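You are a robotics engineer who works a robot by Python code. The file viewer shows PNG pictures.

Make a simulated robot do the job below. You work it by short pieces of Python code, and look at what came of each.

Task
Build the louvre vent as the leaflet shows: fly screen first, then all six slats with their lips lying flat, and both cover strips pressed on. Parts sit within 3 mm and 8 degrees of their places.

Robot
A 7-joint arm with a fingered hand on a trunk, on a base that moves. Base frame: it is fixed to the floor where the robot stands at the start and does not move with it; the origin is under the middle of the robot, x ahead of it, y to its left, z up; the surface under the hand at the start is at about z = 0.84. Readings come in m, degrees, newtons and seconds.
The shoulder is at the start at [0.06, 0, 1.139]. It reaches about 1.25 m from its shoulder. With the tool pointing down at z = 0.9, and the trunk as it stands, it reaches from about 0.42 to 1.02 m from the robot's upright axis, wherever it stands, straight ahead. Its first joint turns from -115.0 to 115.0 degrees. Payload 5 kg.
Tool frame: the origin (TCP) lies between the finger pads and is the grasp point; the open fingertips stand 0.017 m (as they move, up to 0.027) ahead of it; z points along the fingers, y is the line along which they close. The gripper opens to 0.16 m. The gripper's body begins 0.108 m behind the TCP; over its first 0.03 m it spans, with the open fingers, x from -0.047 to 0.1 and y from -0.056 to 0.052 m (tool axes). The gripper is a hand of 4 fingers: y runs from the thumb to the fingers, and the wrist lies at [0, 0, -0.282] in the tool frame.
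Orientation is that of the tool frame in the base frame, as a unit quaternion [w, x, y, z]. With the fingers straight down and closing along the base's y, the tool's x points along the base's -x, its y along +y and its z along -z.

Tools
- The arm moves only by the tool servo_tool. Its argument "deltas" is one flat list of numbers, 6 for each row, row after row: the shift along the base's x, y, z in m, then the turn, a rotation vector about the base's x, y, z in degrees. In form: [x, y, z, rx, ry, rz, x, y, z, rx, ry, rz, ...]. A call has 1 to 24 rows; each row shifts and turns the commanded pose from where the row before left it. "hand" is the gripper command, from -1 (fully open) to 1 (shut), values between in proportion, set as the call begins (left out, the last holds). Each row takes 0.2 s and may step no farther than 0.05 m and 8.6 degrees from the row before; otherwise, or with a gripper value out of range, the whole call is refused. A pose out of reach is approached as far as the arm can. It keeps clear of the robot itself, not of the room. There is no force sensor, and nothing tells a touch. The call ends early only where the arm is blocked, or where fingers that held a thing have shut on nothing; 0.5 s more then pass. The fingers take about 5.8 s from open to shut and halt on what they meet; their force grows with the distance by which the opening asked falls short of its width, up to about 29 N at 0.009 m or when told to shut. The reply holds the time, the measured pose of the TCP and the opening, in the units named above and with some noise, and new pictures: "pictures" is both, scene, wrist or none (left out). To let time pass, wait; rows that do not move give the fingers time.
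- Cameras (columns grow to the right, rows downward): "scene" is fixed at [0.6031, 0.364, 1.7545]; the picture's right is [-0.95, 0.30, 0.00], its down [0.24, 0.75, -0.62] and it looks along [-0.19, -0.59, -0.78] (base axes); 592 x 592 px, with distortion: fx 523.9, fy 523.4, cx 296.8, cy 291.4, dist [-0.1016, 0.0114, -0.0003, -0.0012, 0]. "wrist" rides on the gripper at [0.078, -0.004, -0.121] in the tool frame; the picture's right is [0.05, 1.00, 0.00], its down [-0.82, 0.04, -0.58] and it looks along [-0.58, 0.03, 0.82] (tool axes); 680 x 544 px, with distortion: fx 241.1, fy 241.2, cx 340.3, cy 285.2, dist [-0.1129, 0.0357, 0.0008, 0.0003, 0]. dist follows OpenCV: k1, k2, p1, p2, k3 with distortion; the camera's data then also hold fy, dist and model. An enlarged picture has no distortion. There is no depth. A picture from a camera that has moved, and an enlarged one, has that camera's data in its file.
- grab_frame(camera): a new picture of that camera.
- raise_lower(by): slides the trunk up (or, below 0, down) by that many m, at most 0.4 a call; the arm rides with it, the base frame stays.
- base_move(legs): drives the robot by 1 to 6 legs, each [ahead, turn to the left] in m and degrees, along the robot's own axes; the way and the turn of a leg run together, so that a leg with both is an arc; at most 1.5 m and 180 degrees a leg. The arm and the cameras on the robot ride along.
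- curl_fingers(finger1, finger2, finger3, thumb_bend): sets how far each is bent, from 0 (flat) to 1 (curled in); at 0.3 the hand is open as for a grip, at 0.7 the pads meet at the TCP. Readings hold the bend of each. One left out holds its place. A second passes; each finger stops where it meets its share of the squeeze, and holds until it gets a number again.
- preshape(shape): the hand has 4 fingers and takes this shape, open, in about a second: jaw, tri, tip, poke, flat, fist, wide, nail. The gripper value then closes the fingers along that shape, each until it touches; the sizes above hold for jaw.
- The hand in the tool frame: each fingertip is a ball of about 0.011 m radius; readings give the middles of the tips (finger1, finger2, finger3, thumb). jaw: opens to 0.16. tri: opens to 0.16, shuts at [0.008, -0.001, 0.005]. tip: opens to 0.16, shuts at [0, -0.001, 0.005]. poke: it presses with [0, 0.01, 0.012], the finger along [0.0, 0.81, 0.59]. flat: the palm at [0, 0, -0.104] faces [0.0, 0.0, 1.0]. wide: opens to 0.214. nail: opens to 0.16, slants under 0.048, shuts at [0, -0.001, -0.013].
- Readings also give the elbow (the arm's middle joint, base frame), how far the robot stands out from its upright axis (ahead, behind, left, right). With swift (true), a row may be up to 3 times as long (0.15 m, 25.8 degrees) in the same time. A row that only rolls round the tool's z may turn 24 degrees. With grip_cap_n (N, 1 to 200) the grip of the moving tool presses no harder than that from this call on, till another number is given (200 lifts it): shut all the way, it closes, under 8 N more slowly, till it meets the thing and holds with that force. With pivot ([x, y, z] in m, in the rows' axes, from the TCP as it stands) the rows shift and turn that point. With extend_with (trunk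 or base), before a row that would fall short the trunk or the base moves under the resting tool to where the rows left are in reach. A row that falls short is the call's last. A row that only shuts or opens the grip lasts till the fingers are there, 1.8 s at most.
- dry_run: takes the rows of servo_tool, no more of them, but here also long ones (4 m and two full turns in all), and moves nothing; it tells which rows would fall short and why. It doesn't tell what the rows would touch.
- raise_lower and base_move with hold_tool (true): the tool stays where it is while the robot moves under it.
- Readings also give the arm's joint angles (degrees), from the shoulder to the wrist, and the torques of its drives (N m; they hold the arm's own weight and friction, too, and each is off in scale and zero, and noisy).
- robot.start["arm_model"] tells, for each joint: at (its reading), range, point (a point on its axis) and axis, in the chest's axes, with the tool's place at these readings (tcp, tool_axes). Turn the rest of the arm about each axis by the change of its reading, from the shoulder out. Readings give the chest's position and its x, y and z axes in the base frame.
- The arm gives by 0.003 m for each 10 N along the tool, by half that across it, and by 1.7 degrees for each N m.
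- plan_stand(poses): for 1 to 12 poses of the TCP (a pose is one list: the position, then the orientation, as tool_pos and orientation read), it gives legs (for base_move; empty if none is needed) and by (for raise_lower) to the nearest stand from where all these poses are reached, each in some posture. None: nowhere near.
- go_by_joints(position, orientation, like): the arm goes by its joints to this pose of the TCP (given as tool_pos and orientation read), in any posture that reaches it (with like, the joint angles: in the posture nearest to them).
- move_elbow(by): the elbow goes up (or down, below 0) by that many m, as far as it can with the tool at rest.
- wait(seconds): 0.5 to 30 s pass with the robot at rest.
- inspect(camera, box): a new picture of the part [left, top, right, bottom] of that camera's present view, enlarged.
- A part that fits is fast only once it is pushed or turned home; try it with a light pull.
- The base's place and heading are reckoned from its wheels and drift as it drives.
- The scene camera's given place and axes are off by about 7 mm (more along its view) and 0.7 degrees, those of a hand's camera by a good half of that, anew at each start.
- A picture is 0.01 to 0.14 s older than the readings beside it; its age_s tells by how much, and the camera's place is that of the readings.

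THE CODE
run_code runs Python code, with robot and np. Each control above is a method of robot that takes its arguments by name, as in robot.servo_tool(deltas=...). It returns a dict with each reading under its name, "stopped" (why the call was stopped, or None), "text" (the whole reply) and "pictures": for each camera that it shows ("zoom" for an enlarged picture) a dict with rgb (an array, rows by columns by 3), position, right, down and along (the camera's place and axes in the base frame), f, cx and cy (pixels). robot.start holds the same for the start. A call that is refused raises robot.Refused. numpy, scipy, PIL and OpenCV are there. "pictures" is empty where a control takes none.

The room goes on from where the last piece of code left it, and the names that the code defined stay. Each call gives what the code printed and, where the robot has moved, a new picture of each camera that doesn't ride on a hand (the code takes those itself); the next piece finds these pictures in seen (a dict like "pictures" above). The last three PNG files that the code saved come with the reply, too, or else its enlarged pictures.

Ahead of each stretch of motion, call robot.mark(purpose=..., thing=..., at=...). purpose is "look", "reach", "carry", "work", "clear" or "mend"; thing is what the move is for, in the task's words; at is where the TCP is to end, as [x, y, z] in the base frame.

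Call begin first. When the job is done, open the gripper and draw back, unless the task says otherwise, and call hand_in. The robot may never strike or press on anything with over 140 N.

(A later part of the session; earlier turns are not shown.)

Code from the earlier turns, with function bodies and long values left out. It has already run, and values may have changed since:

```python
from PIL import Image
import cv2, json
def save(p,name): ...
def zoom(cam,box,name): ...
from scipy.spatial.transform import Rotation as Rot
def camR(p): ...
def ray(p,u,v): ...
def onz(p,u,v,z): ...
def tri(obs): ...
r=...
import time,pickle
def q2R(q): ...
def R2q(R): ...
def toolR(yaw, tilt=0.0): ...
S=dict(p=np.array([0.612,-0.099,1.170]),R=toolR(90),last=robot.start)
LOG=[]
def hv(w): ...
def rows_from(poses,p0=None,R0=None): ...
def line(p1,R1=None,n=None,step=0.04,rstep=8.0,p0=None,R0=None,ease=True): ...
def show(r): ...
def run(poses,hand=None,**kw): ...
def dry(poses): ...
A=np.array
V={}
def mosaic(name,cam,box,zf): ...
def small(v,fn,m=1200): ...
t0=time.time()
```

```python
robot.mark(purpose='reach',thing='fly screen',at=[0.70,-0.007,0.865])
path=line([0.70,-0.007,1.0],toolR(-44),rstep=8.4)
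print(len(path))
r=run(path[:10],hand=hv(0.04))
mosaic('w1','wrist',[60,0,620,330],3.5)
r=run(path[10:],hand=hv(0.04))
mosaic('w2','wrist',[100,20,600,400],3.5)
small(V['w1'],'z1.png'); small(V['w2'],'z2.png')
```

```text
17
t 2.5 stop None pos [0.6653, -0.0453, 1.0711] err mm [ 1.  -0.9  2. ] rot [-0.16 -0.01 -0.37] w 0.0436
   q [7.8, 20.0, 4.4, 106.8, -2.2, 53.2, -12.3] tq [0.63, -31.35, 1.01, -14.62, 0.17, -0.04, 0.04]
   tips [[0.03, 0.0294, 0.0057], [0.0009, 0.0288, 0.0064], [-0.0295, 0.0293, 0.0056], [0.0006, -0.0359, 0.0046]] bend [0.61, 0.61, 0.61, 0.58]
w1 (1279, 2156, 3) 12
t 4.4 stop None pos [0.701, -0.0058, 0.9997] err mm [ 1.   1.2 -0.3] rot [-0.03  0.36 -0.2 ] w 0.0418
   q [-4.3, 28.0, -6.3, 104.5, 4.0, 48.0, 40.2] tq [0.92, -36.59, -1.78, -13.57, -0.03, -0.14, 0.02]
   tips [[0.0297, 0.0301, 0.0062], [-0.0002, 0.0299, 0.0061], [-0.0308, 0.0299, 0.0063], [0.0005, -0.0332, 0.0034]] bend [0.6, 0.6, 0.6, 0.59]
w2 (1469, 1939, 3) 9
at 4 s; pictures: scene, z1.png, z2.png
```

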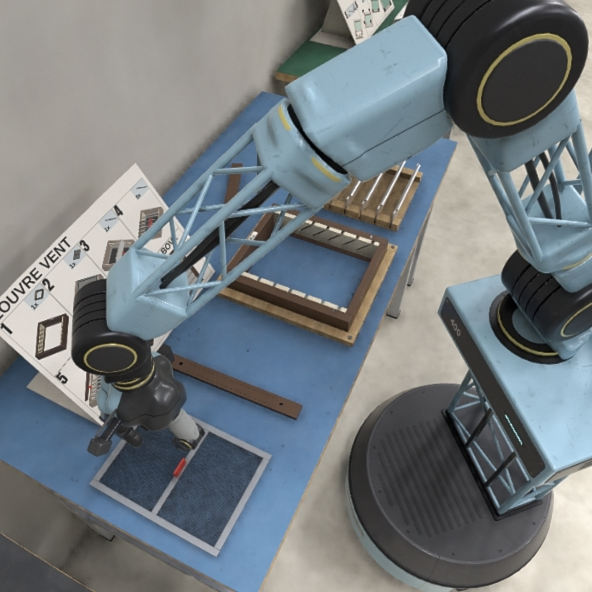

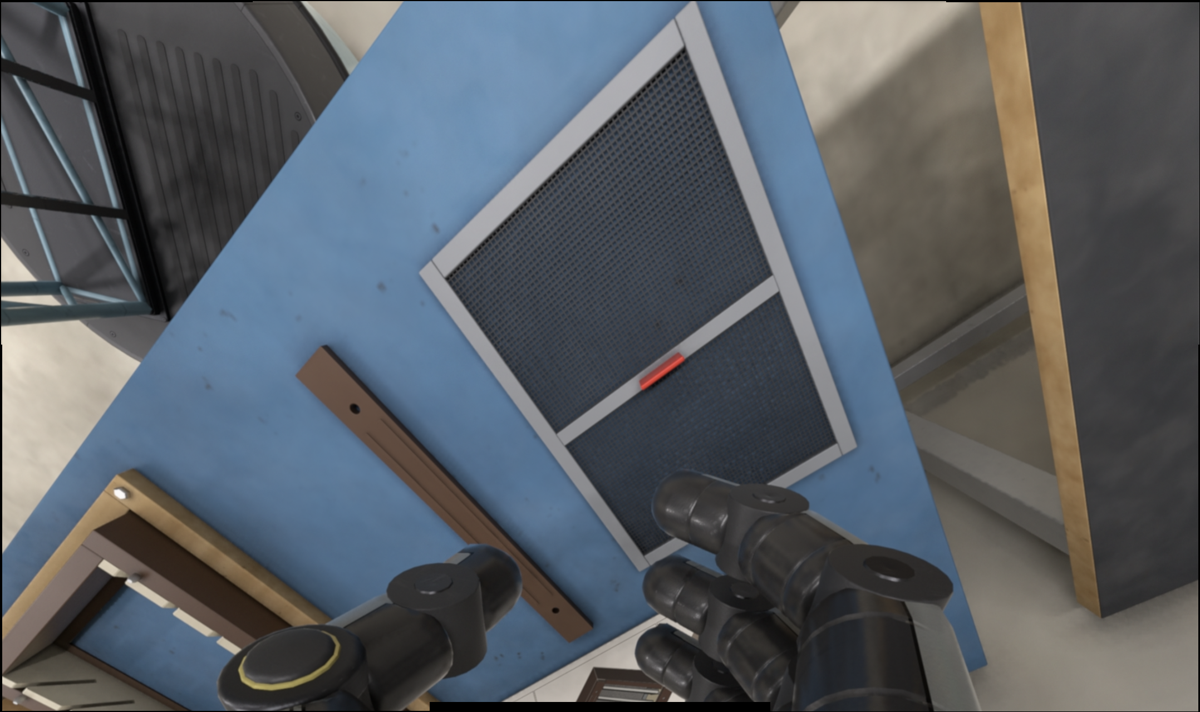

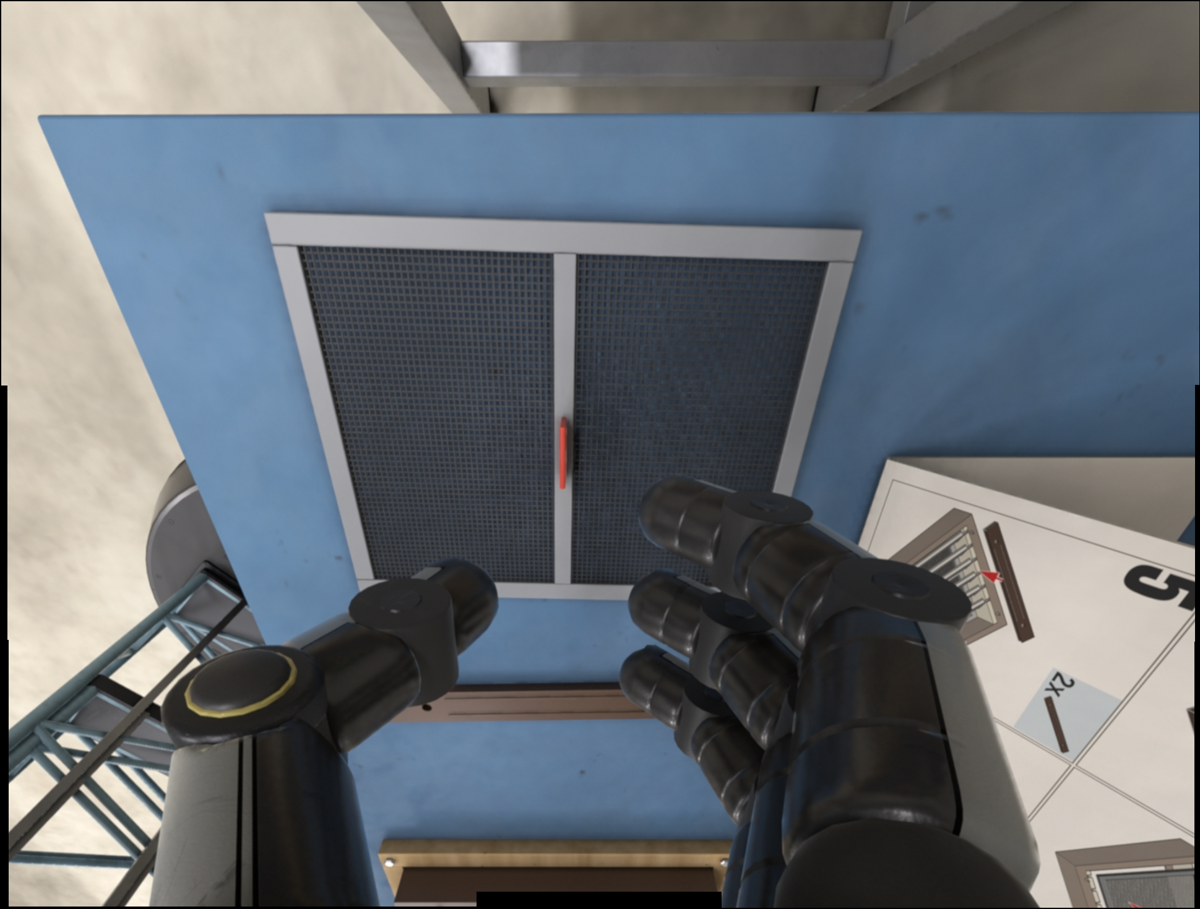

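```python
for k in ('w0','w1','w2'):
    v=V[k]; print(k,v['tR'].inv().apply(v['position']-v['tp']),(v['tR'].inv()*Rot.from_matrix(camR(v))).as_rotvec(degrees=True),'| cmd',v['cR'].inv().apply(v['position']-v['cp']),(v['cR'].inv()*Rot.from_matrix(camR(v))).as_rotvec(degrees=True))
from PIL import ImageDraw
def crops(items,fn,half=40,sc=3,cols=5):
    # items: (view,u,v,label)
    n=len(items); s=2*half*sc; im=Image.new('RGB',(cols*s,((n-1)//cols+1)*s))
    for i,(k,u,w,lab) in enumerate(items):
        v=V[k] if isinstance(k,str) else k
        M=np.array([[sc,0,s/2-sc*u],[0,sc,s/2-sc*w]],float); c=Image.fromarray(cv2.warpAffine(v['rgb'],M,(s,s),flags=cv2.INTER_CUBIC)); d=ImageDraw.Draw(c)
        d.line([s/2-6,s/2,s/2+6,s/2],fill=(255,255,0)); d.line([s/2,s/2-6,s/2,s/2+6],fill=(255,255,0)); d.text((3,3),lab,fill=(255,255,0)); d.rectangle([0,0,s-1,s-1],outline=(0,0,0))
        im.paste(c,((i%cols)*s,(i//cols)*s))
    im.save(fn)
print(S['last']['text'])
zh=zoom('scene',[80,345,220,485],'z1.png')
```

```text
w0 [ 0.0772 -0.0041 -0.1199] [-28.201  -26.6359  84.082 ] | cmd [ 0.0776 -0.004  -0.1197] [-28.1101 -26.7177  84.0481]
w1 [ 0.079  -0.0044 -0.1191] [-28.2353 -26.8068  84.0287] | cmd [ 0.0782 -0.003  -0.1209] [-28.2816 -27.059   84.3508]
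w2 [ 0.0771 -0.0048 -0.1206] [-28.0269 -26.7266  84.0318] | cmd [ 0.0793 -0.0041 -0.12  ] [-28.0061 -27.1752  84.1069]
t: 4.4
tool_pos: [0.701, -0.0058, 0.9997]
orientation: [-0.001, 0.921, 0.389, -0.003]
width: 0.0418
shape: jaw
bend: [0.6, 0.6, 0.6, 0.59]
fingertips: [[0.0297, 0.0301, 0.0062], [-0.0002, 0.0299, 0.0061], [-0.0308, 0.0299, 0.0063], [0.0005, -0.0332, 0.0034]]
joint angles: [-4.3, 28.0, -6.3, 104.5, 4.0, 48.0, 40.2]
joint torques: [0.92, -36.59, -1.78, -13.57, -0.03, -0.14, 0.02]
elbow: [0.3306, 0.0175, 1.5603]
joints allow a turn about the tool's z of: [180.0, -270.0]
trunk travel left (down, up): [-0.494, 0.496]
robot x, y, heading: [-0.002, 0.0009, -0.1]
stands out: [0.786, 0.31, 0.35, 0.35]
chest position: [0.0011, 0.0003, 1.1393]
chest axes: [[1.0, 0.0, -0.0003], [0.0, 1.0, -0.0001], [0.0003, 0.0001, 1.0]]
at 4 s; pictures: z1.png
```

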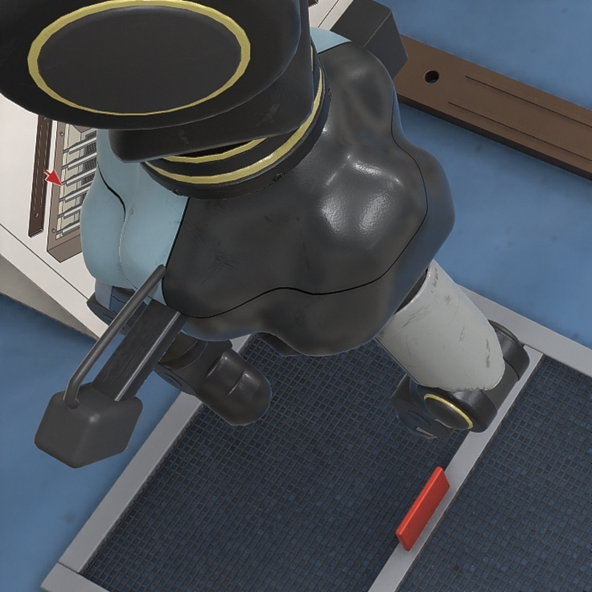

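```python
from scipy.optimize import least_squares
from scipy.ndimage import map_coordinates, gaussian_filter1d
P={}; PR={}
def par(n,val,sig):
    val=np.atleast_1d(A(val,float)); P[n]=val.copy(); PR[n]=(val.copy(),np.broadcast_to(A(sig,float),val.shape).copy())
d2r=np.pi/180
par('scene',[0]*6,[.007,.007,.015,.7*d2r,.7*d2r,.7*d2r]); par('wrist',[0]*6,[.004,.004,.008,.4*d2r,.4*d2r,.4*d2r])
par('Kscene',[0,0,0],[1e-5,1e-5,1e-5]); par('Kwrist',[0,0,0],[1e-5,1e-5,1e-5])
def addview(k):
    if V[k]['cam']=='wrist': par('n_'+k,[0]*6,[.0004]*3+[.06*d2r]*3)
for k in V: addview(k)
def campose(k,P=P):
    v=V[k] if isinstance(k,str) else k; R=camR(v); U,_,Wt=np.linalg.svd(R); R=U@Wt; d=P[v['cam']]+P.get('n_'+v.get('name',''),0)
    return v['position']+R@d[:3], R@Rot.from_rotvec(d[3:]).as_matrix()
def proj(k,X,P=P,cp=None):
    v=V[k] if isinstance(k,str) else k; o,R=campose(k,P) if cp is None else cp; c=(np.atleast_2d(X)-o)@R; K=P['K'+v['cam']]
    return np.c_[v['f']*((1+K[0])*c[:,0]/c[:,2]+K[1])+v['cx'],v['f']*((1+K[0])*c[:,1]/c[:,2]+K[2])+v['cy']]
def cray(k,u,w):
    v=V[k] if isinstance(k,str) else k; o,R=campose(k); K=P['K'+v['cam']]; d=R@A([((u-v['cx'])/v['f']-K[1])/(1+K[0]),((w-v['cy'])/v['f']-K[2])/(1+K[0]),1]); return o,d/np.linalg.norm(d)
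def conz(k,u,w,z): o,d=cray(k,u,w); return o+d*(z-o[2])/d[2]
def loc(q,a,b,z): c,s=np.cos(q[2]),np.sin(q[2]); return A([q[0]+a*c-b*s,q[1]+a*s+b*c,z])
def unloc(q,X): c,s=np.cos(q[2]),np.sin(q[2]); d=X[:2]-q[:2]; return A([d[0]*c+d[1]*s,-d[0]*s+d[1]*c,X[2]])
par('scr',[0.70,-0.005,-44*d2r],1); par('scrD',[0.13,0.095,0.845],1)
par('st1',[0.588,-0.147,-40*d2r],1); par('st2',[0.465,-0.66,-110*d2r],1); par('stD',[0.147,0.015,0.848,0.11],1)
par('fr',[0.35,-0.375,-42.5*d2r],1); par('frD',[0.147,0.127,0.885],1)
def rect(o,D,i,j): return lambda P: loc(P[o],i*P[D][0],j*P[D][1],P[D][2])
def hole(o,i): return lambda P: loc(P[o],i*P['stD'][3],0,P['stD'][2])
PT=[]; ED=[]
def addpt(fn,sig=3,thumb=True,**obs):
    for k,(u,w) in obs.items():
        s=max(V[k]['rgb'].shape[:2])/1200 if thumb else 1
        PT.append((k,fn,A([(u+.5)*s-.5,(w+.5)*s-.5]),sig))
addpt(rect('scr','scrD',1,-1),s0=(216,714),w0=(703,557),w1=(641,571))
addpt(rect('scr','scrD',-1,-1),s0=(532,872),w0=(926,335),w1=(419,271))
addpt(rect('scr','scrD',-1,1),s0=(384,1149),w0=(1045,511),w1=(695,2),w2=(265,212))
addpt(rect('scr','scrD',1,1),s0=(41,954),w0=(832,671),w1=(857,447),w2=(861,230))
addpt(hole('st1',-1),s0=(557,732),w0=(813,254),w1=(355,408),w2=(427,707)); addpt(hole('st1',1),w0=(635,487),w1=(555,610))
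addpt(rect('st1','stD',-1,-1),s0=(613,736),w0=(838,183),w1=(297,375)); addpt(rect('st1','stD',-1,1),s0=(597,768),w0=(867,222),w1=(323,346))
addpt(rect('st1','stD',1,-1),w0=(600,506),w1=(570,642)); addpt(rect('st1','stD',1,1),w0=(626,528),w1=(591,628),s0=(241,623))
addpt(rect('fr','frD',1,1),s0=(402,394),w0=(351,310)); addpt(rect('fr','frD',1,-1),s0=(537,203)); addpt(rect('fr','frD',-1,-1),s0=(839,299)); addpt(rect('fr','frD',-1,1),s0=(735,514),w1=(92,531))
addpt(hole('st2',-1),s0=(410,271),w0=(95,221)); addpt(hole('st2',1),s0=(438,120))
def solve(free=None,verbose=True,PT_=None,ED_=None):
    pt=PT if PT_ is None else PT_; ed=ED if ED_ is None else ED_
    names=list(P) if free is None else free; idx=np.cumsum([0]+[len(P[n]) for n in names])
    def res(x,split=False):
        Q=dict(P); Q.update({n:x[idx[i]:idx[i+1]] for i,n in enumerate(names)}); cp={k:campose(k,Q) for k in set([p[0] for p in pt]+[e[0] for e in ed])}
        r1=[(proj(k,fn(Q),Q,cp[k])[0]-uv)/s for k,fn,uv,s in pt]
        r2=[]
        for k,fa,fb,pts,s,nm in ed:
            o,R=cp[k]; v=V[k]; K=Q['K'+v['cam']]; n=np.cross((fa(Q)-o)@R,(fb(Q)-o)@R); n=n/np.hypot(n[0],n[1])
            r2.append((((pts[:,0]-v['cx'])/v['f']-K[1])/(1+K[0])*n[0]+((pts[:,1]-v['cy'])/v['f']-K[2])/(1+K[0])*n[1]+n[2])*v['f']/s)
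        r3=[(Q[n]-PR[n][0])/PR[n][1] for n in names]
        if split: return r1,r2,r3
        return np.concatenate(r1+r2+r3)
    x0=np.concatenate([P[n] for n in names]); o=least_squares(res,x0,loss='soft_l1',f_scale=2,x_scale=0.001)
    C=np.sqrt(np.diag(np.linalg.pinv(o.jac.T@o.jac)))
    for i,n in enumerate(names):
        P[n]=o.x[idx[i]:idx[i+1]]
        if verbose: print(n,P[n],'+-',C[idx[i]:idx[i+1]])
    r1,r2,r3=res(o.x,True); print('cost',o.cost,'n',len(o.fun)); return r1,r2
r1,r2=solve(); print(np.round(r1,1).T)
```

```text
scene [-0.0015  0.0024  0.0092 -0.0008 -0.0037 -0.0176] +- [0.005  0.0046 0.0072 0.0037 0.005  0.0062]
wrist [ 0.0043 -0.0011 -0.0102  0.004   0.001   0.0037] +- [0.0019 0.0034 0.0048 0.0041 0.0045 0.0059]
Kscene [0. 0. 0.] +- [0. 0. 0.]
Kwrist [ 0.  0. -0.] +- [0. 0. 0.]
n_w0 [-0.      0.0001  0.     -0.0004 -0.0002  0.0002] +- [0.0004 0.0004 0.0004 0.001  0.001  0.001 ]
n_w1 [-0.0001 -0.0002 -0.0002  0.0006 -0.0001 -0.0003] +- [0.0004 0.0004 0.0004 0.001  0.001  0.001 ]
n_w2 [ 0.0001  0.      0.0001 -0.0001  0.0003  0.0002] +- [0.0004 0.0004 0.0004 0.001  0.001  0.001 ]
scr [ 0.7004  0.0005 -0.7466] +- [0.0009 0.0009 0.0064]
scrD [0.1295 0.095  0.8387] +- [0.0013 0.0009 0.0065]
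st1 [ 0.5812 -0.1425 -0.701 ] +- [0.0012 0.001  0.0068]
st2 [ 0.4675 -0.6639 -1.9068] +- [0.0042 0.0048 0.011 ]
stD [0.1466 0.0142 0.8427 0.1096] +- [0.0012 0.0004 0.0065 0.001 ]
fr [ 0.3502 -0.38   -0.7145] +- [0.0035 0.0039 0.0079]
frD [0.1462 0.127  0.8847] +- [0.0014 0.0015 0.0069]
cost 10.279574143880907 n 138
[[ 0.1 -0.4 -0.4 -0.   0.1  1.2 -0.6  0.5 -0.5  0.6  0.1 -0.7 -0.6  0.1  0.5  0.2  0.3  0.1  0.5  0.4 -0.1  0.2 -0.   0.  -0.2 -0.8 -0.5 -0.6 -0.1  0.7  0.7
  -0.2 -0.1 -0.1 -0.5  0.  -0.1  0.   0.1  0. ]
 [ 0.5  0.6 -0.3 -1.3  0.   0.1  0.4 -0.  -1.2  0.2 -0.   0.1 -0.2  0.3  0.3  0.3  0.1 -0.5  0.1  0.1 -0.7  0.2  0.1  0.5 -0.1  0.4  0.5  0.1 -0.3  0.1  0.
  -0.3 -0.4  0.1 -0.4  0.7 -0.1 -0.1 -0.  -0.1]]
at 4 s; pictures: none, as the robot has not moved
```

```python
def prof(v,pts,t,n,w,hl):
    s=np.arange(-w,w+.01,.25); al=np.linspace(-hl,hl,max(3,int(2*hl)))
    G=pts[None,None,:]+al[:,None,None]*t+s[None,:,None]*n
    H,W=v['rgb'].shape[:2]
    if G[...,0].min()<2 or G[...,1].min()<2 or G[...,0].max()>W-3 or G[...,1].max()>H-3: return None,None
    I=np.stack([map_coordinates(v['rgb'][...,c],[G[...,1],G[...,0]],order=1,output=float) for c in range(3)],-1)
    if (I.sum(-1)==0).any(): return None,None
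    return s,I.mean(0)
def medge(k,fa,fb,t0=.05,t1=.95,w=6,N=12,mode='mag',tol=.7):
    v=V[k]; a,b=fa(P),fb(P); X=a+np.linspace(t0,t1,N+1)[:,None]*(b-a); o,R=campose(k)
    ok=((X-o)@R)[:,2]>0.02; U=proj(k,X); out=[]
    for i in range(N):
        if not(ok[i] and ok[i+1]): continue
        c=(U[i]+U[i+1])/2; t=U[i+1]-U[i]; L=np.linalg.norm(t); t/=L; n=A([-t[1],t[0]])
        s,I=prof(v,c,t,n,w,min(L/2,15))
        if s is None: continue
        g=gaussian_filter1d(I,3,axis=0,order=1,mode='nearest')
        m=np.linalg.norm(g,axis=1) if mode=='mag' else np.abs(g[:,2]-g[:,0])
        j=np.argmax(m)
        if j<2 or j>len(m)-3 or m[j]<0.25: continue
        lo=j
        while lo>0 and m[lo-1]>0.6*m[j]: lo-=1
        hi=j
        while hi<len(m)-1 and m[hi+1]>0.6*m[j]: hi+=1
        ww=m[lo:hi+1]-0.6*m[j]; out.append(c+n*(s[lo:hi+1]@ww/ww.sum()))
    out=A(out)
    if len(out)<3: return None
    best=None
    for i in range(len(out)):
        for j in range(i+1,len(out)):
            t=out[j]-out[i]; t/=np.linalg.norm(t); d=np.abs((out-out[i])@A([-t[1],t[0]])); sc=np.maximum(0,1-(d/tol)**2).sum()
            if best is None or sc>best[0]: best=(sc,d<tol)
    out=out[best[1]]
    return out if len(out)>=3 else None
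def addedge(k,nm,fa,fb,sig=0.6,L=None,**kw):
    L=ED if L is None else L
    L[:]=[e for e in L if not(e[0]==k and e[5]==nm)]
    pts=medge(k,fa,fb,**kw)
    if pts is None: print('no edge',k,nm); return
    L.append((k,fa,fb,pts,sig*np.sqrt(len(pts)/3),nm))
def rectedge(k,o,D,side,**kw):
    c={'+u':((1,-1),(1,1)),'-u':((-1,-1),(-1,1)),'+v':((-1,1),(1,1)),'-v':((-1,-1),(1,-1))}[side]
    addedge(k,o+D+side,rect(o,D,*c[0]),rect(o,D,*c[1]),**kw)
def report(r2,ed=None,thr=0):
    for e,r in zip(ED if ed is None else ed,r2):
        r=r*e[4]
        if np.abs(r).max()>thr: print(e[0],e[5],len(r),'ends %.1f %.1f mean %.1f'%(r[0],r[-1],r.mean()))
for k,sides in dict(s0=['+u','-v','-u','+v'],w0=['+u','-v','-u','+v'],w1=['+u','-v','-u','+v'],w2=['+u','-v','-u','+v']).items():
    for s in sides:
        kw=dict(t0=.36,t1=.66) if (k,s)==('w2','-v') else {}
        rectedge(k,'scr','scrD',s,mode='blue',w=7,N=16,**kw)
for k,sides in dict(s0=['-v'],w0=['+u','-v','-u','+v'],w1=['+u','-v','-u'],w2=['-v']).items():
    for s in sides:
        kw=dict(t0=.1,t1=.8) if k=='w2' else {}
        rectedge(k,'st1','stD',s,mode='blue',w=7,N=16 if 'v' in s else 5,**kw)
rectedge('s0','fr','frD','-v',mode='blue',w=7)
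for i in range(len(PT)): PT[i]=PT[i][:3]+(4,)
r1,r2=solve(); report(r2)
```

```text
scene [ 0.0001  0.0008  0.012  -0.0024 -0.0055 -0.0173] +- [0.003  0.0039 0.0051 0.0026 0.0039 0.0047]
wrist [ 0.0049 -0.0014 -0.0103  0.0019  0.0007  0.0029] +- [0.0011 0.0031 0.0044 0.0015 0.0035 0.0048]
Kscene [0. 0. 0.] +- [0. 0. 0.]
Kwrist [ 0. -0. -0.] +- [0. 0. 0.]
n_w0 [ 0.      0.      0.0001 -0.0002  0.     -0.0001] +- [0.0004 0.0004 0.0004 0.001  0.0009 0.0008]
n_w1 [-0.0002  0.     -0.0004  0.0003 -0.0005 -0.    ] +- [0.0004 0.0003 0.0003 0.0009 0.0009 0.0008]
n_w2 [ 0.0002 -0.0001  0.0002 -0.0001  0.0005  0.0003] +- [0.0004 0.0004 0.0004 0.001  0.001  0.0009]
scr [ 0.7    -0.0002 -0.7457] +- [0.0006 0.0006 0.0057]
scrD [0.1299 0.0961 0.8397] +- [0.0005 0.0004 0.0055]
st1 [ 0.5813 -0.1424 -0.6996] +- [0.0007 0.0007 0.0058]
st2 [ 0.4684 -0.6611 -1.9072] +- [0.0036 0.0028 0.0127]
stD [0.1469 0.0149 0.8443 0.1092] +- [0.0006 0.0001 0.0055 0.0007]
fr [ 0.3514 -0.3781 -0.7163] +- [0.0024 0.0031 0.0065]
frD [0.1454 0.1267 0.8871] +- [0.0012 0.0009 0.0062]
cost 22.942667034791818 n 485
s0 scrscrD+u 16 ends 0.0 -0.1 mean 0.1
s0 scrscrD-v 16 ends -0.1 -0.3 mean -0.2
s0 scrscrD-u 16 ends 0.0 -0.0 mean -0.0
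s0 scrscrD+v 16 ends -0.0 -0.0 mean -0.0
w0 scrscrD+u 16 ends -0.1 -0.3 mean -0.1
w0 scrscrD-v 16 ends 0.0 0.5 mean 0.3
w0 scrscrD-u 16 ends 0.2 0.0 mean 0.0
w0 scrscrD+v 16 ends -0.2 -0.3 mean -0.2
w1 scrscrD+u 8 ends -0.6 -0.2 mean -0.1
w1 scrscrD-v 16 ends -0.2 0.1 mean 0.0
w1 scrscrD-u 16 ends -0.0 -0.0 mean 0.0
w1 scrscrD+v 16 ends 0.3 -0.3 mean -0.0
w2 scrscrD+u 11 ends 0.2 -0.0 mean 0.1
w2 scrscrD-v 16 ends 0.1 0.0 mean 0.0
w2 scrscrD-u 16 ends -0.2 -0.1 mean -0.2
w2 scrscrD+v 16 ends -0.2 -0.2 mean -0.0
s0 st1stD-v 13 ends 0.3 0.2 mean 0.2
w0 st1stD+u 5 ends 0.0 0.1 mean 0.1
w0 st1stD-v 16 ends 0.1 -0.0 mean 0.0
w0 st1stD-u 5 ends -0.0 -0.1 mean -0.1
w0 st1stD+v 16 ends -0.2 -0.0 mean -0.0
w1 st1stD+u 5 ends -0.1 0.0 mean -0.0
w1 st1stD-v 13 ends 0.2 -0.1 mean -0.0
w1 st1stD-u 5 ends 0.0 -0.1 mean -0.0
w2 st1stD-v 14 ends 0.1 -0.1 mean -0.1
s0 frfrD-v 12 ends -0.2 0.2 mean 0.0
at 4 s; pictures: none, as the robot has not moved
```

```python
ks=['w0','w1','w2']
MP=np.mean([V[k]['tR'].inv().apply(V[k]['position']-V[k]['tp']) for k in ks],0)
MR=Rot.from_matrix([(V[k]['tR'].inv()*Rot.from_matrix(camR(V[k]))).as_matrix() for k in ks]).mean()
print(MP,MR.as_matrix().T)
def toolpose(k):
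    v=V[k] if isinstance(k,str) else k; R=Rot.from_matrix(camR(v))*MR.inv(); return v['position']-R.apply(MP),R
def sph(k,c,r,n=60):
    o,_=campose(k); d=c-o; D=np.linalg.norm(d); d/=D; e1=np.cross(d,[0.3,0.2,1.]); e1/=np.linalg.norm(e1); e2=np.cross(d,e1); a=np.linspace(0,2*np.pi,n)
    return o+d*(D-r*r/D)+r*np.sqrt(1-r*r/D/D)*(np.cos(a)[:,None]*e1+np.sin(a)[:,None]*e2)
def overlay(k,polys,fn,box=None,m=1200,col=(255,255,0),dots=None):
    v=V[k] if isinstance(k,str) else k; H,W=v['rgb'].shape[:2]; l,t,r_,b=box if box is not None else (0,0,W,H); s=m/max(r_-l,b-t)
    src=v['rgb'] if s>=1 else cv2.GaussianBlur(v['rgb'],(0,0),0.35/s)
    im=cv2.warpAffine(src,A([[s,0,-l*s],[0,s,-t*s]],float),(int((r_-l)*s),int((b-t)*s)),flags=cv2.INTER_CUBIC); o,R=campose(k)
    for X in polys:
        X=A(X)
        if (((X-o)@R)[:,2]<0.01).any(): continue
        U=(proj(k,X)-[l,t])*s; cv2.polylines(im,[(U*16).astype(np.int32)],False,col,1,cv2.LINE_AA,4)
    if dots is not None:
        for u in dots: cv2.circle(im,tuple(((u-[l,t])*s*16).astype(int).tolist()),24,(255,0,0),-1,cv2.LINE_AA,4)
    Image.fromarray(im).save(fn); return (l,t,s)
def tipsph(k,r=.011):
    p,R=toolpose(k); return [sph(k,p+R.apply(t),r) for t in V[k]['tips']]
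overlay('w2',tipsph('w2'),'z1.png',box=(200,700,1650,1300))
overlay('w0',tipsph('w0'),'z2.png',box=(600,900,2279,1414))
```

```text
[ 0.0778 -0.0045 -0.1199] [[ 0.0517  0.9987 -0.0001]
 [-0.8152  0.0421 -0.5776]
 [-0.5769  0.03    0.8163]]
at 4 s; pictures: z1.png, z2.png
```

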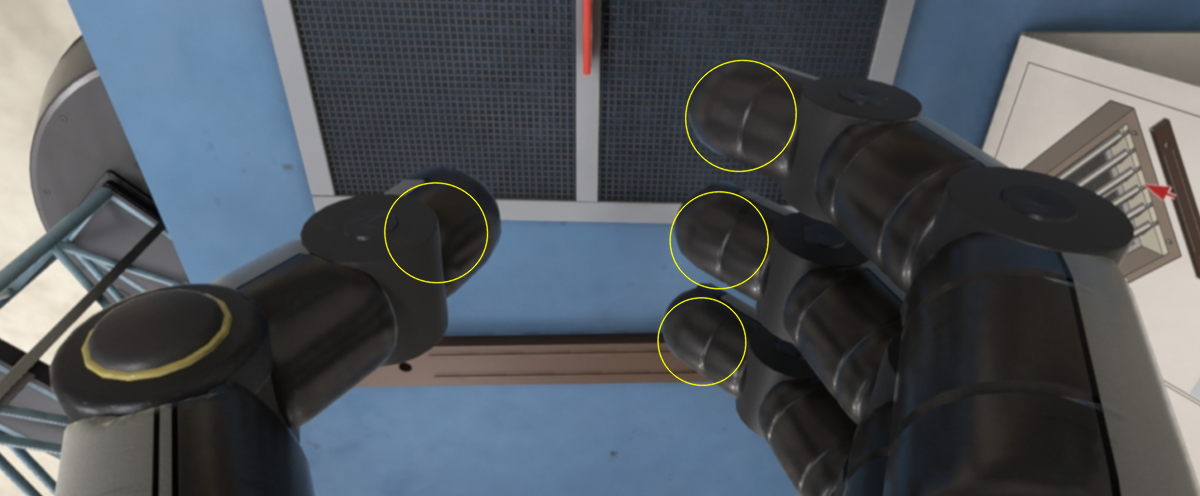

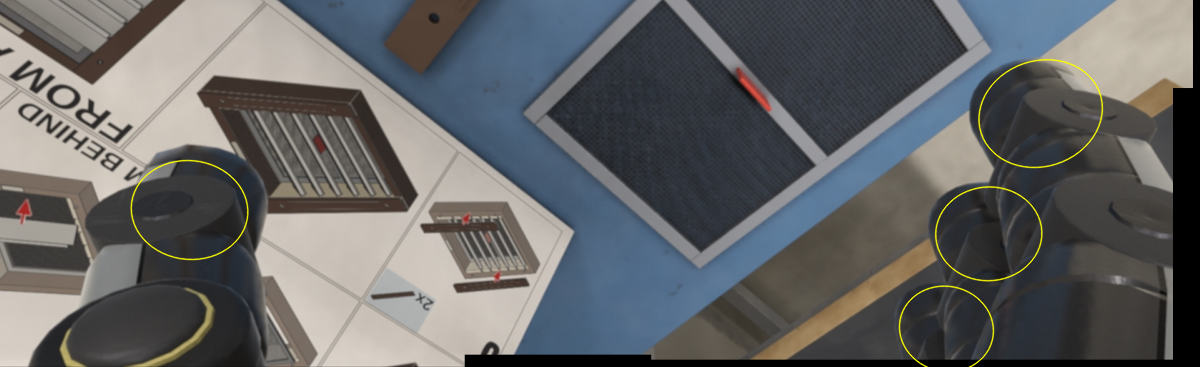

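```python
def tipedge(k,i,a0,a1,r):
    p,R=toolpose(k); c=p+R.apply(V[k]['tips'][i]); U=proj(k,sph(k,c,r,73)); C=proj(k,c)[0]; out=[]
    for u in U[:-1]:
        n=(u-C)/np.linalg.norm(u-C); a=np.degrees(np.arctan2(-n[1],n[0]))
        if (a-a0)%360>(a1-a0): continue
        s,I=prof(V[k],u,A([-n[1],n[0]]),n,28,2)
        if s is None: continue
        g=gaussian_filter1d(I.sum(1),4,order=1); j=np.argmax(g)
        if g[j]>2: out.append(u+n*s[j])
    return A(out)
TE=[('w0',3,0,60),('w0',0,110,190),('w0',1,110,190),('w1',3,-40,60),('w1',0,110,220),('w1',2,120,220),('w2',3,-50,20),('w2',1,170,230),('w2',2,110,220)]
TE=[(k,i,tipedge(k,i,a,b,.012 if i==3 else .0105)) for k,i,a,b in TE]
for k,fn,box in [('w0','z1.png',(600,900,2279,1414)),('w1','z2.png',(600,750,1600,1279)),('w2','z3.png',(500,700,1450,1300))]:
    overlay(k,[],fn,box=box,dots=np.concatenate([t[2] for t in TE if t[0]==k and len(t[2])]))
```

```text
at 4 s; pictures: z1.png, z2.png, z3.png
```

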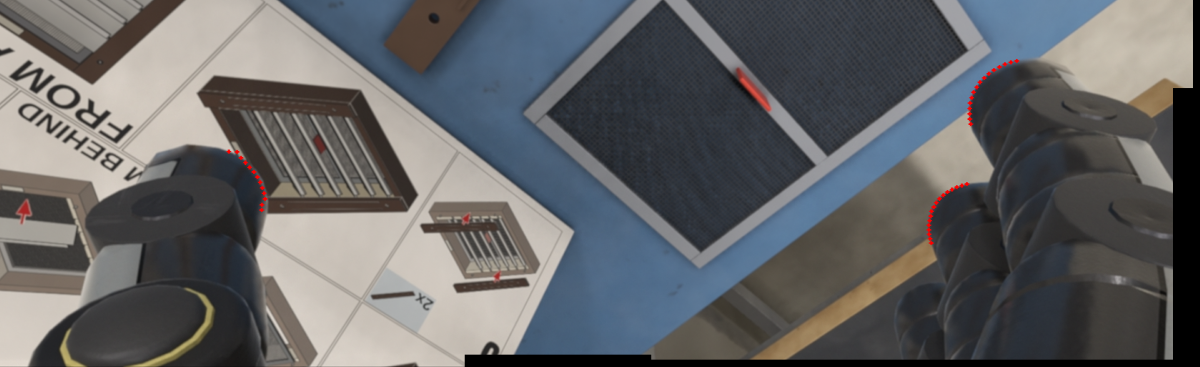

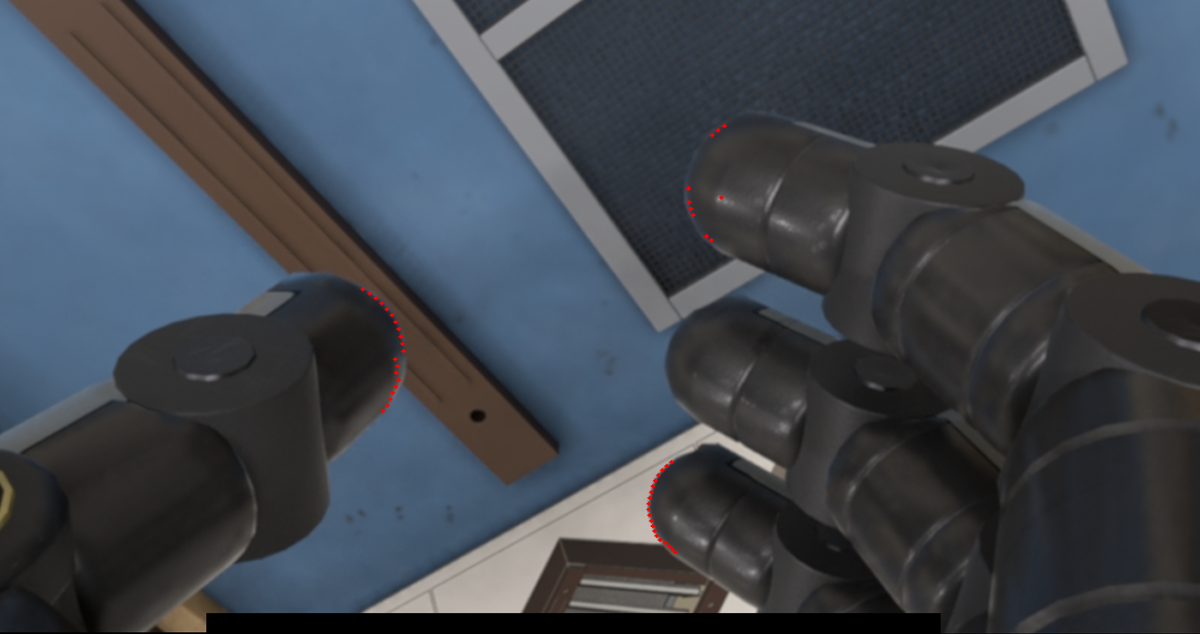

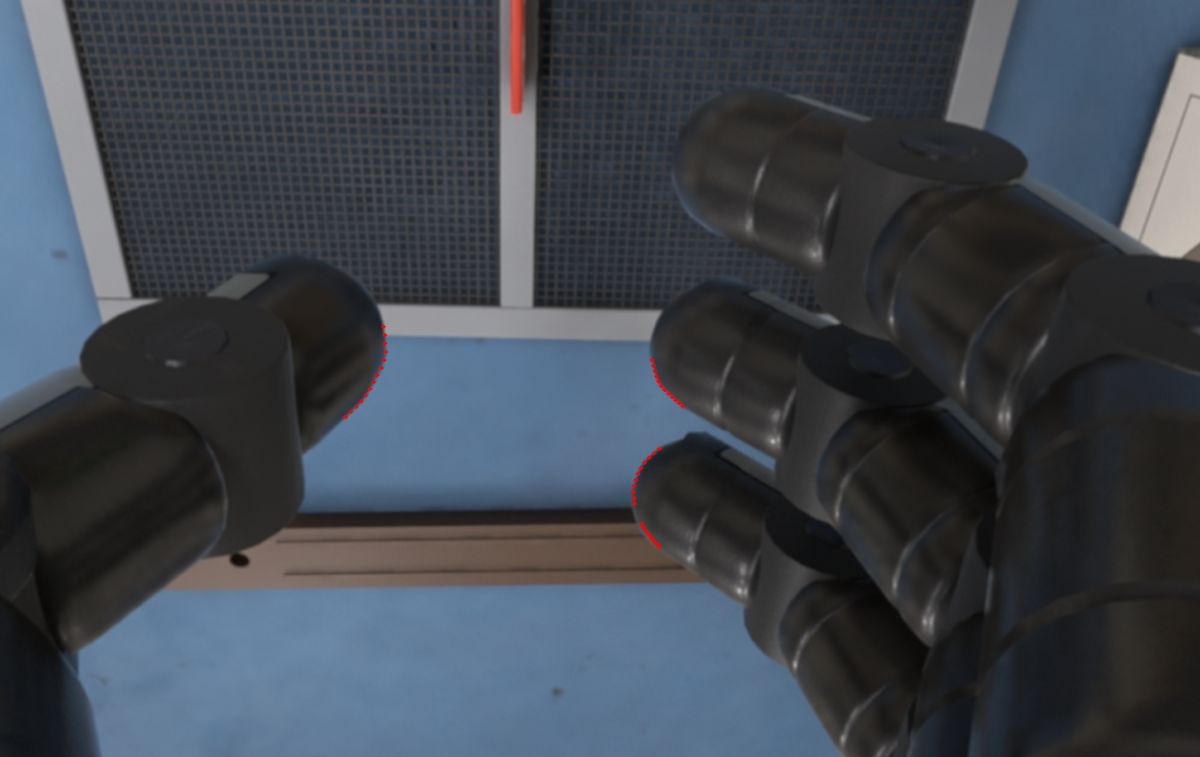

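```python
EX=[]
def solve(free=None,verbose=True,PT_=None,ED_=None,EX_=None):
    pt=PT if PT_ is None else PT_; ed=ED if ED_ is None else ED_; ex=EX if EX_ is None else EX_
    names=list(P) if free is None else free; idx=np.cumsum([0]+[len(P[n]) for n in names])
    def res(x,split=False):
        Q=dict(P); Q.update({n:x[idx[i]:idx[i+1]] for i,n in enumerate(names)}); cp={k:campose(k,Q) for k in set([p[0] for p in pt]+[e[0] for e in ed])}
        r1=[(proj(k,fn(Q),Q,cp[k])[0]-uv)/s for k,fn,uv,s in pt]
        r2=[]
        for k,fa,fb,pts,s,nm in ed:
            o,R=cp[k]; v=V[k]; K=Q['K'+v['cam']]; n=np.cross((fa(Q)-o)@R,(fb(Q)-o)@R); n=n/np.hypot(n[0],n[1])
            r2.append((((pts[:,0]-v['cx'])/v['f']-K[1])/(1+K[0])*n[0]+((pts[:,1]-v['cy'])/v['f']-K[2])/(1+K[0])*n[1]+n[2])*v['f']/s)
        r3=[(Q[n]-PR[n][0])/PR[n][1] for n in names]+[np.atleast_1d(f(Q)) for f in ex]
        if split: return r1,r2,r3
        return np.concatenate(r1+r2+r3)
    x0=np.concatenate([P[n] for n in names]); o=least_squares(res,x0,loss='soft_l1',f_scale=2,x_scale=0.001,ftol=1e-5,max_nfev=30)
    C=np.sqrt(np.diag(np.linalg.pinv(o.jac.T@o.jac)))
    for i,n in enumerate(names):
        P[n]=o.x[idx[i]:idx[i+1]]
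        if verbose and (verbose==2 or not(n.startswith('n_') or n[0] in 'K_')): print(n,P[n],'+-',C[idx[i]:idx[i+1]])
    r1,r2,r3=res(o.x,True); print('cost',round(o.cost,1),'n',len(o.fun)); return r1,r2
par('rad',[.010,.012],.0007)
def mk_tip(k,i,pts):
    nm='_t%s%d'%(k,i); par(nm,[0,0,0],.0005); p,R=toolpose(k); v=V[k]; c0=p+R.apply(v['tips'][i])
    d=np.c_[(pts[:,0]-v['cx'])/v['f'],(pts[:,1]-v['cy'])/v['f'],np.ones(len(pts))]; d/=np.linalg.norm(d,axis=1)[:,None]
    def f(Q):
        o,Rc=campose(k,Q); c=(c0+Q[nm]-o)@Rc
        return (np.linalg.norm(np.cross(d,c),axis=1)-Q['rad'][int(i==3)])/0.0004
    return f
EX[:]=[mk_tip(*t) for t in TE]
r1,r2=solve(verbose=2)
def ctri(obs):
    M=np.zeros((3,3));b=np.zeros(3);rs=[cray(*o) for o in obs]
    for o,d in rs:
        N=np.eye(3)-np.outer(d,d);M+=N;b+=N@o
    X=np.linalg.solve(M,b); return X,A([np.linalg.norm(np.cross(X-o,d)) for o,d in rs])
def boxl(q,a0,a1,b0,b1,z0,z1):
    c=[(a0,b0),(a1,b0),(a1,b1),(a0,b1),(a0,b0)]
    return [[loc(q,*p,z) for p in c] for z in (z0,z1)]+[[loc(q,*p,z0),loc(q,*p,z1)] for p in c[:4]]
def around(k,X,h): u=proj(k,X)[0]; return (u[0]-h,u[1]-h,u[0]+h,u[1]+h)
def multi(items,fn,m=400,cols=3):
    im=Image.new('RGB',(cols*m,((len(items)-1)//cols+1)*m))
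    for i,(k,polys,box) in enumerate(items):
        overlay(k,polys,'/tmp/t.png',box=box,m=m); im.paste(Image.open('/tmp/t.png'),((i%cols)*m,(i//cols)*m))
    im.save(fn)
zt=P['scrD'][2]; B=boxl(P['scr'],-.002,.002,-.02,.02,zt,zt+.018)
multi([(k,B,around(k,loc(P['scr'],0,0,zt+.01),90)) for k in ('s0','w0','w1','w2')],'z1.png',m=500,cols=2)
```

```text
scene [ 0.     -0.0017  0.0068 -0.002  -0.005  -0.0171] +- [0.0024 0.0026 0.0019 0.0025 0.0027 0.0027]
wrist [ 0.0052  0.001  -0.015   0.0012 -0.0001  0.0029] +- [0.0006 0.0004 0.0007 0.0012 0.002  0.0027]
Kscene [0. 0. 0.] +- [0. 0. 0.]
Kwrist [ 0.  0. -0.] +- [0. 0. 0.]
n_w0 [ 0.0004  0.0001  0.0001 -0.0005  0.0004 -0.0001] +- [0.0004 0.0003 0.0003 0.0009 0.0009 0.0008]
n_w1 [-0.0001 -0.     -0.0005  0.0005 -0.0007 -0.0002] +- [0.0003 0.0003 0.0003 0.0008 0.0008 0.0008]
n_w2 [-0.0002 -0.      0.0003  0.      0.0003  0.0003] +- [0.0003 0.0003 0.0003 0.0009 0.0009 0.0009]
scr [ 0.7     0.0004 -0.7462] +- [0.0004 0.0003 0.0031]
scrD [0.13   0.0962 0.8447] +- [0.0003 0.0002 0.0008]
st1 [ 0.5811 -0.142  -0.7   ] +- [0.0004 0.0005 0.0032]
st2 [ 0.4678 -0.661  -1.9078] +- [0.0022 0.0022 0.0118]
stD [0.147  0.0149 0.8495 0.1093] +- [0.0004 0.0001 0.0009 0.0007]
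fr [ 0.3509 -0.3776 -0.7167] +- [0.0017 0.0025 0.0044]
frD [0.1455 0.1268 0.8924] +- [0.0011 0.0008 0.0027]
rad [0.0099 0.0127] +- [0.0002 0.0003]
_tw03 [-0.0002 -0.     -0.0001] +- [0.0004 0.0004 0.0005]
_tw00 [ 0.0002 -0.0002 -0.    ] +- [0.0004 0.0004 0.0005]
_tw01 [ 0.0003 -0.0001  0.0001] +- [0.0004 0.0004 0.0004]
_tw13 [-0.0001 -0.0008  0.0005] +- [0.0003 0.0004 0.0005]
_tw10 [-0.0001  0.0004 -0.0001] +- [0.0003 0.0003 0.0005]
_tw12 [-0.0004 -0.0001 -0.0001] +- [0.0003 0.0004 0.0004]
_tw23 [-0.0001 -0.0005  0.0002] +- [0.0004 0.0004 0.0005]
_tw21 [ 0.0003 -0.0001 -0.0001] +- [0.0003 0.0004 0.0005]
_tw22 [ 0.0008  0.0002 -0.0005] +- [0.0004 0.0004 0.0005]
cost 63.4 n 655
at 4 s; pictures: t.png, z1.png
```

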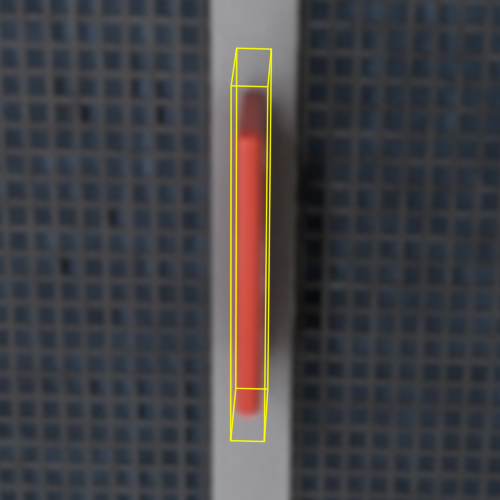

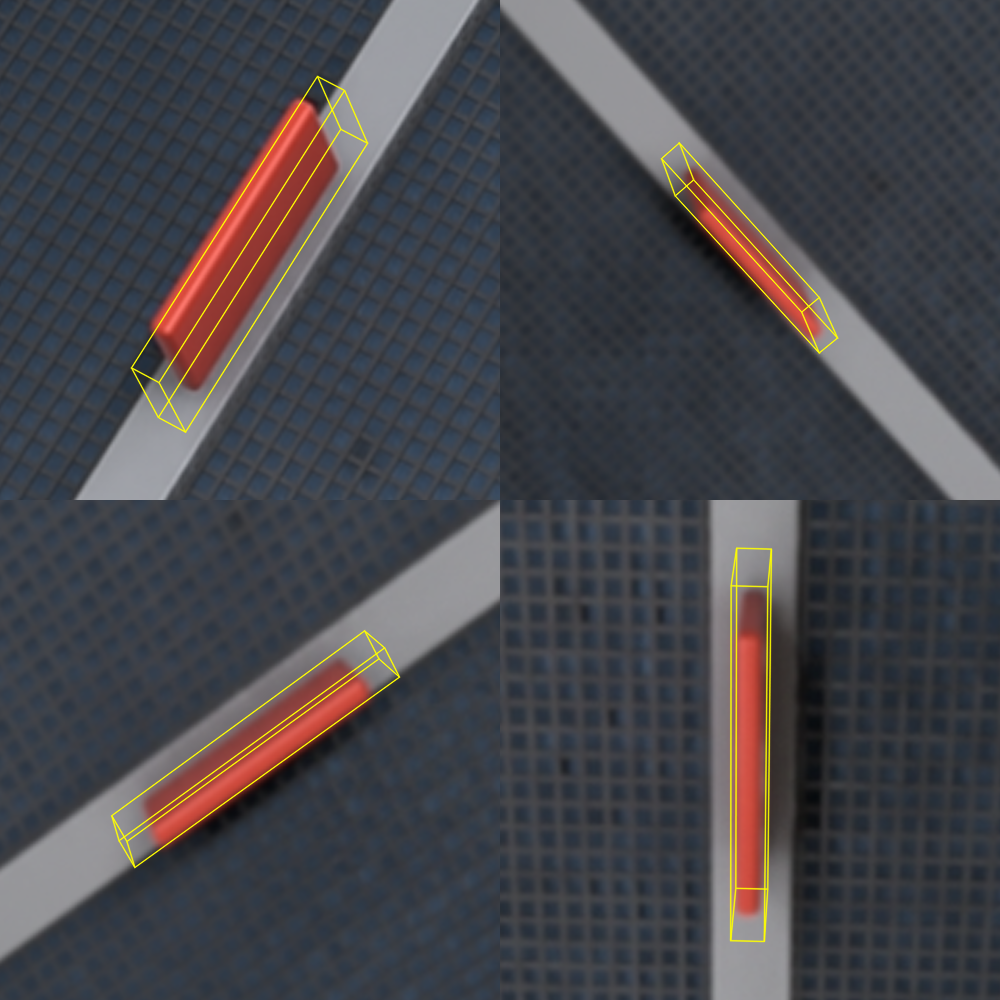

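```python
def th(k,u,w): s=max(V[k]['rgb'].shape[:2])/1200; return (u+.5)*s-.5,(w+.5)*s-.5
def intool(k,u,w,x):
    o,d=cray(k,u,w); p,R=toolpose(k); o=R.inv().apply(o-p); d=R.inv().apply(d); return o+d*(x-o[0])/d[0]
for n,uv,x in [('f1 dip',(767,505),.042),('f1 pip',(900,580),.043),('f2 dip',(737,608),.012),('th dip',(400,601),.014),('th pip',(240,680),.015)]:
    print(n,intool('w2',*th('w2',*uv),x))
for n,uv,x in [('f1 dip',(1112,551),.042),('f1 pip',(1160,632),.043),('th dip',(435,625),.014),('th pip',(420,718),.015)]:
    print(n,intool('w0',*th('w0',*uv),x))
print(overlay('s0',[],'z1.png',box=(1180,60,1820,560),m=1280))
print(overlay('s0',[],'z2.png',box=(990,370,1630,720),m=1280))
print(overlay('s0',[],'z3.png',box=(750,680,1500,1120),m=1500))
```

```text
f1 dip [ 0.042   0.0464 -0.0161]
f1 pip [ 0.043   0.0591 -0.0521]
f2 dip [ 0.012   0.0468 -0.0137]
th dip [ 0.014  -0.0413 -0.0201]
th pip [ 0.015  -0.0635 -0.0531]
f1 dip [ 0.042   0.0827 -0.0206]
f1 pip [ 0.043   0.0692 -0.059 ]
th dip [ 0.014  -0.0824 -0.021 ]
th pip [ 0.015  -0.0659 -0.0568]
(1180, 60, 2.0)
(990, 370, 2.0)
(750, 680, 2.0)
at 4 s; pictures: z1.png, z2.png, z3.png
```

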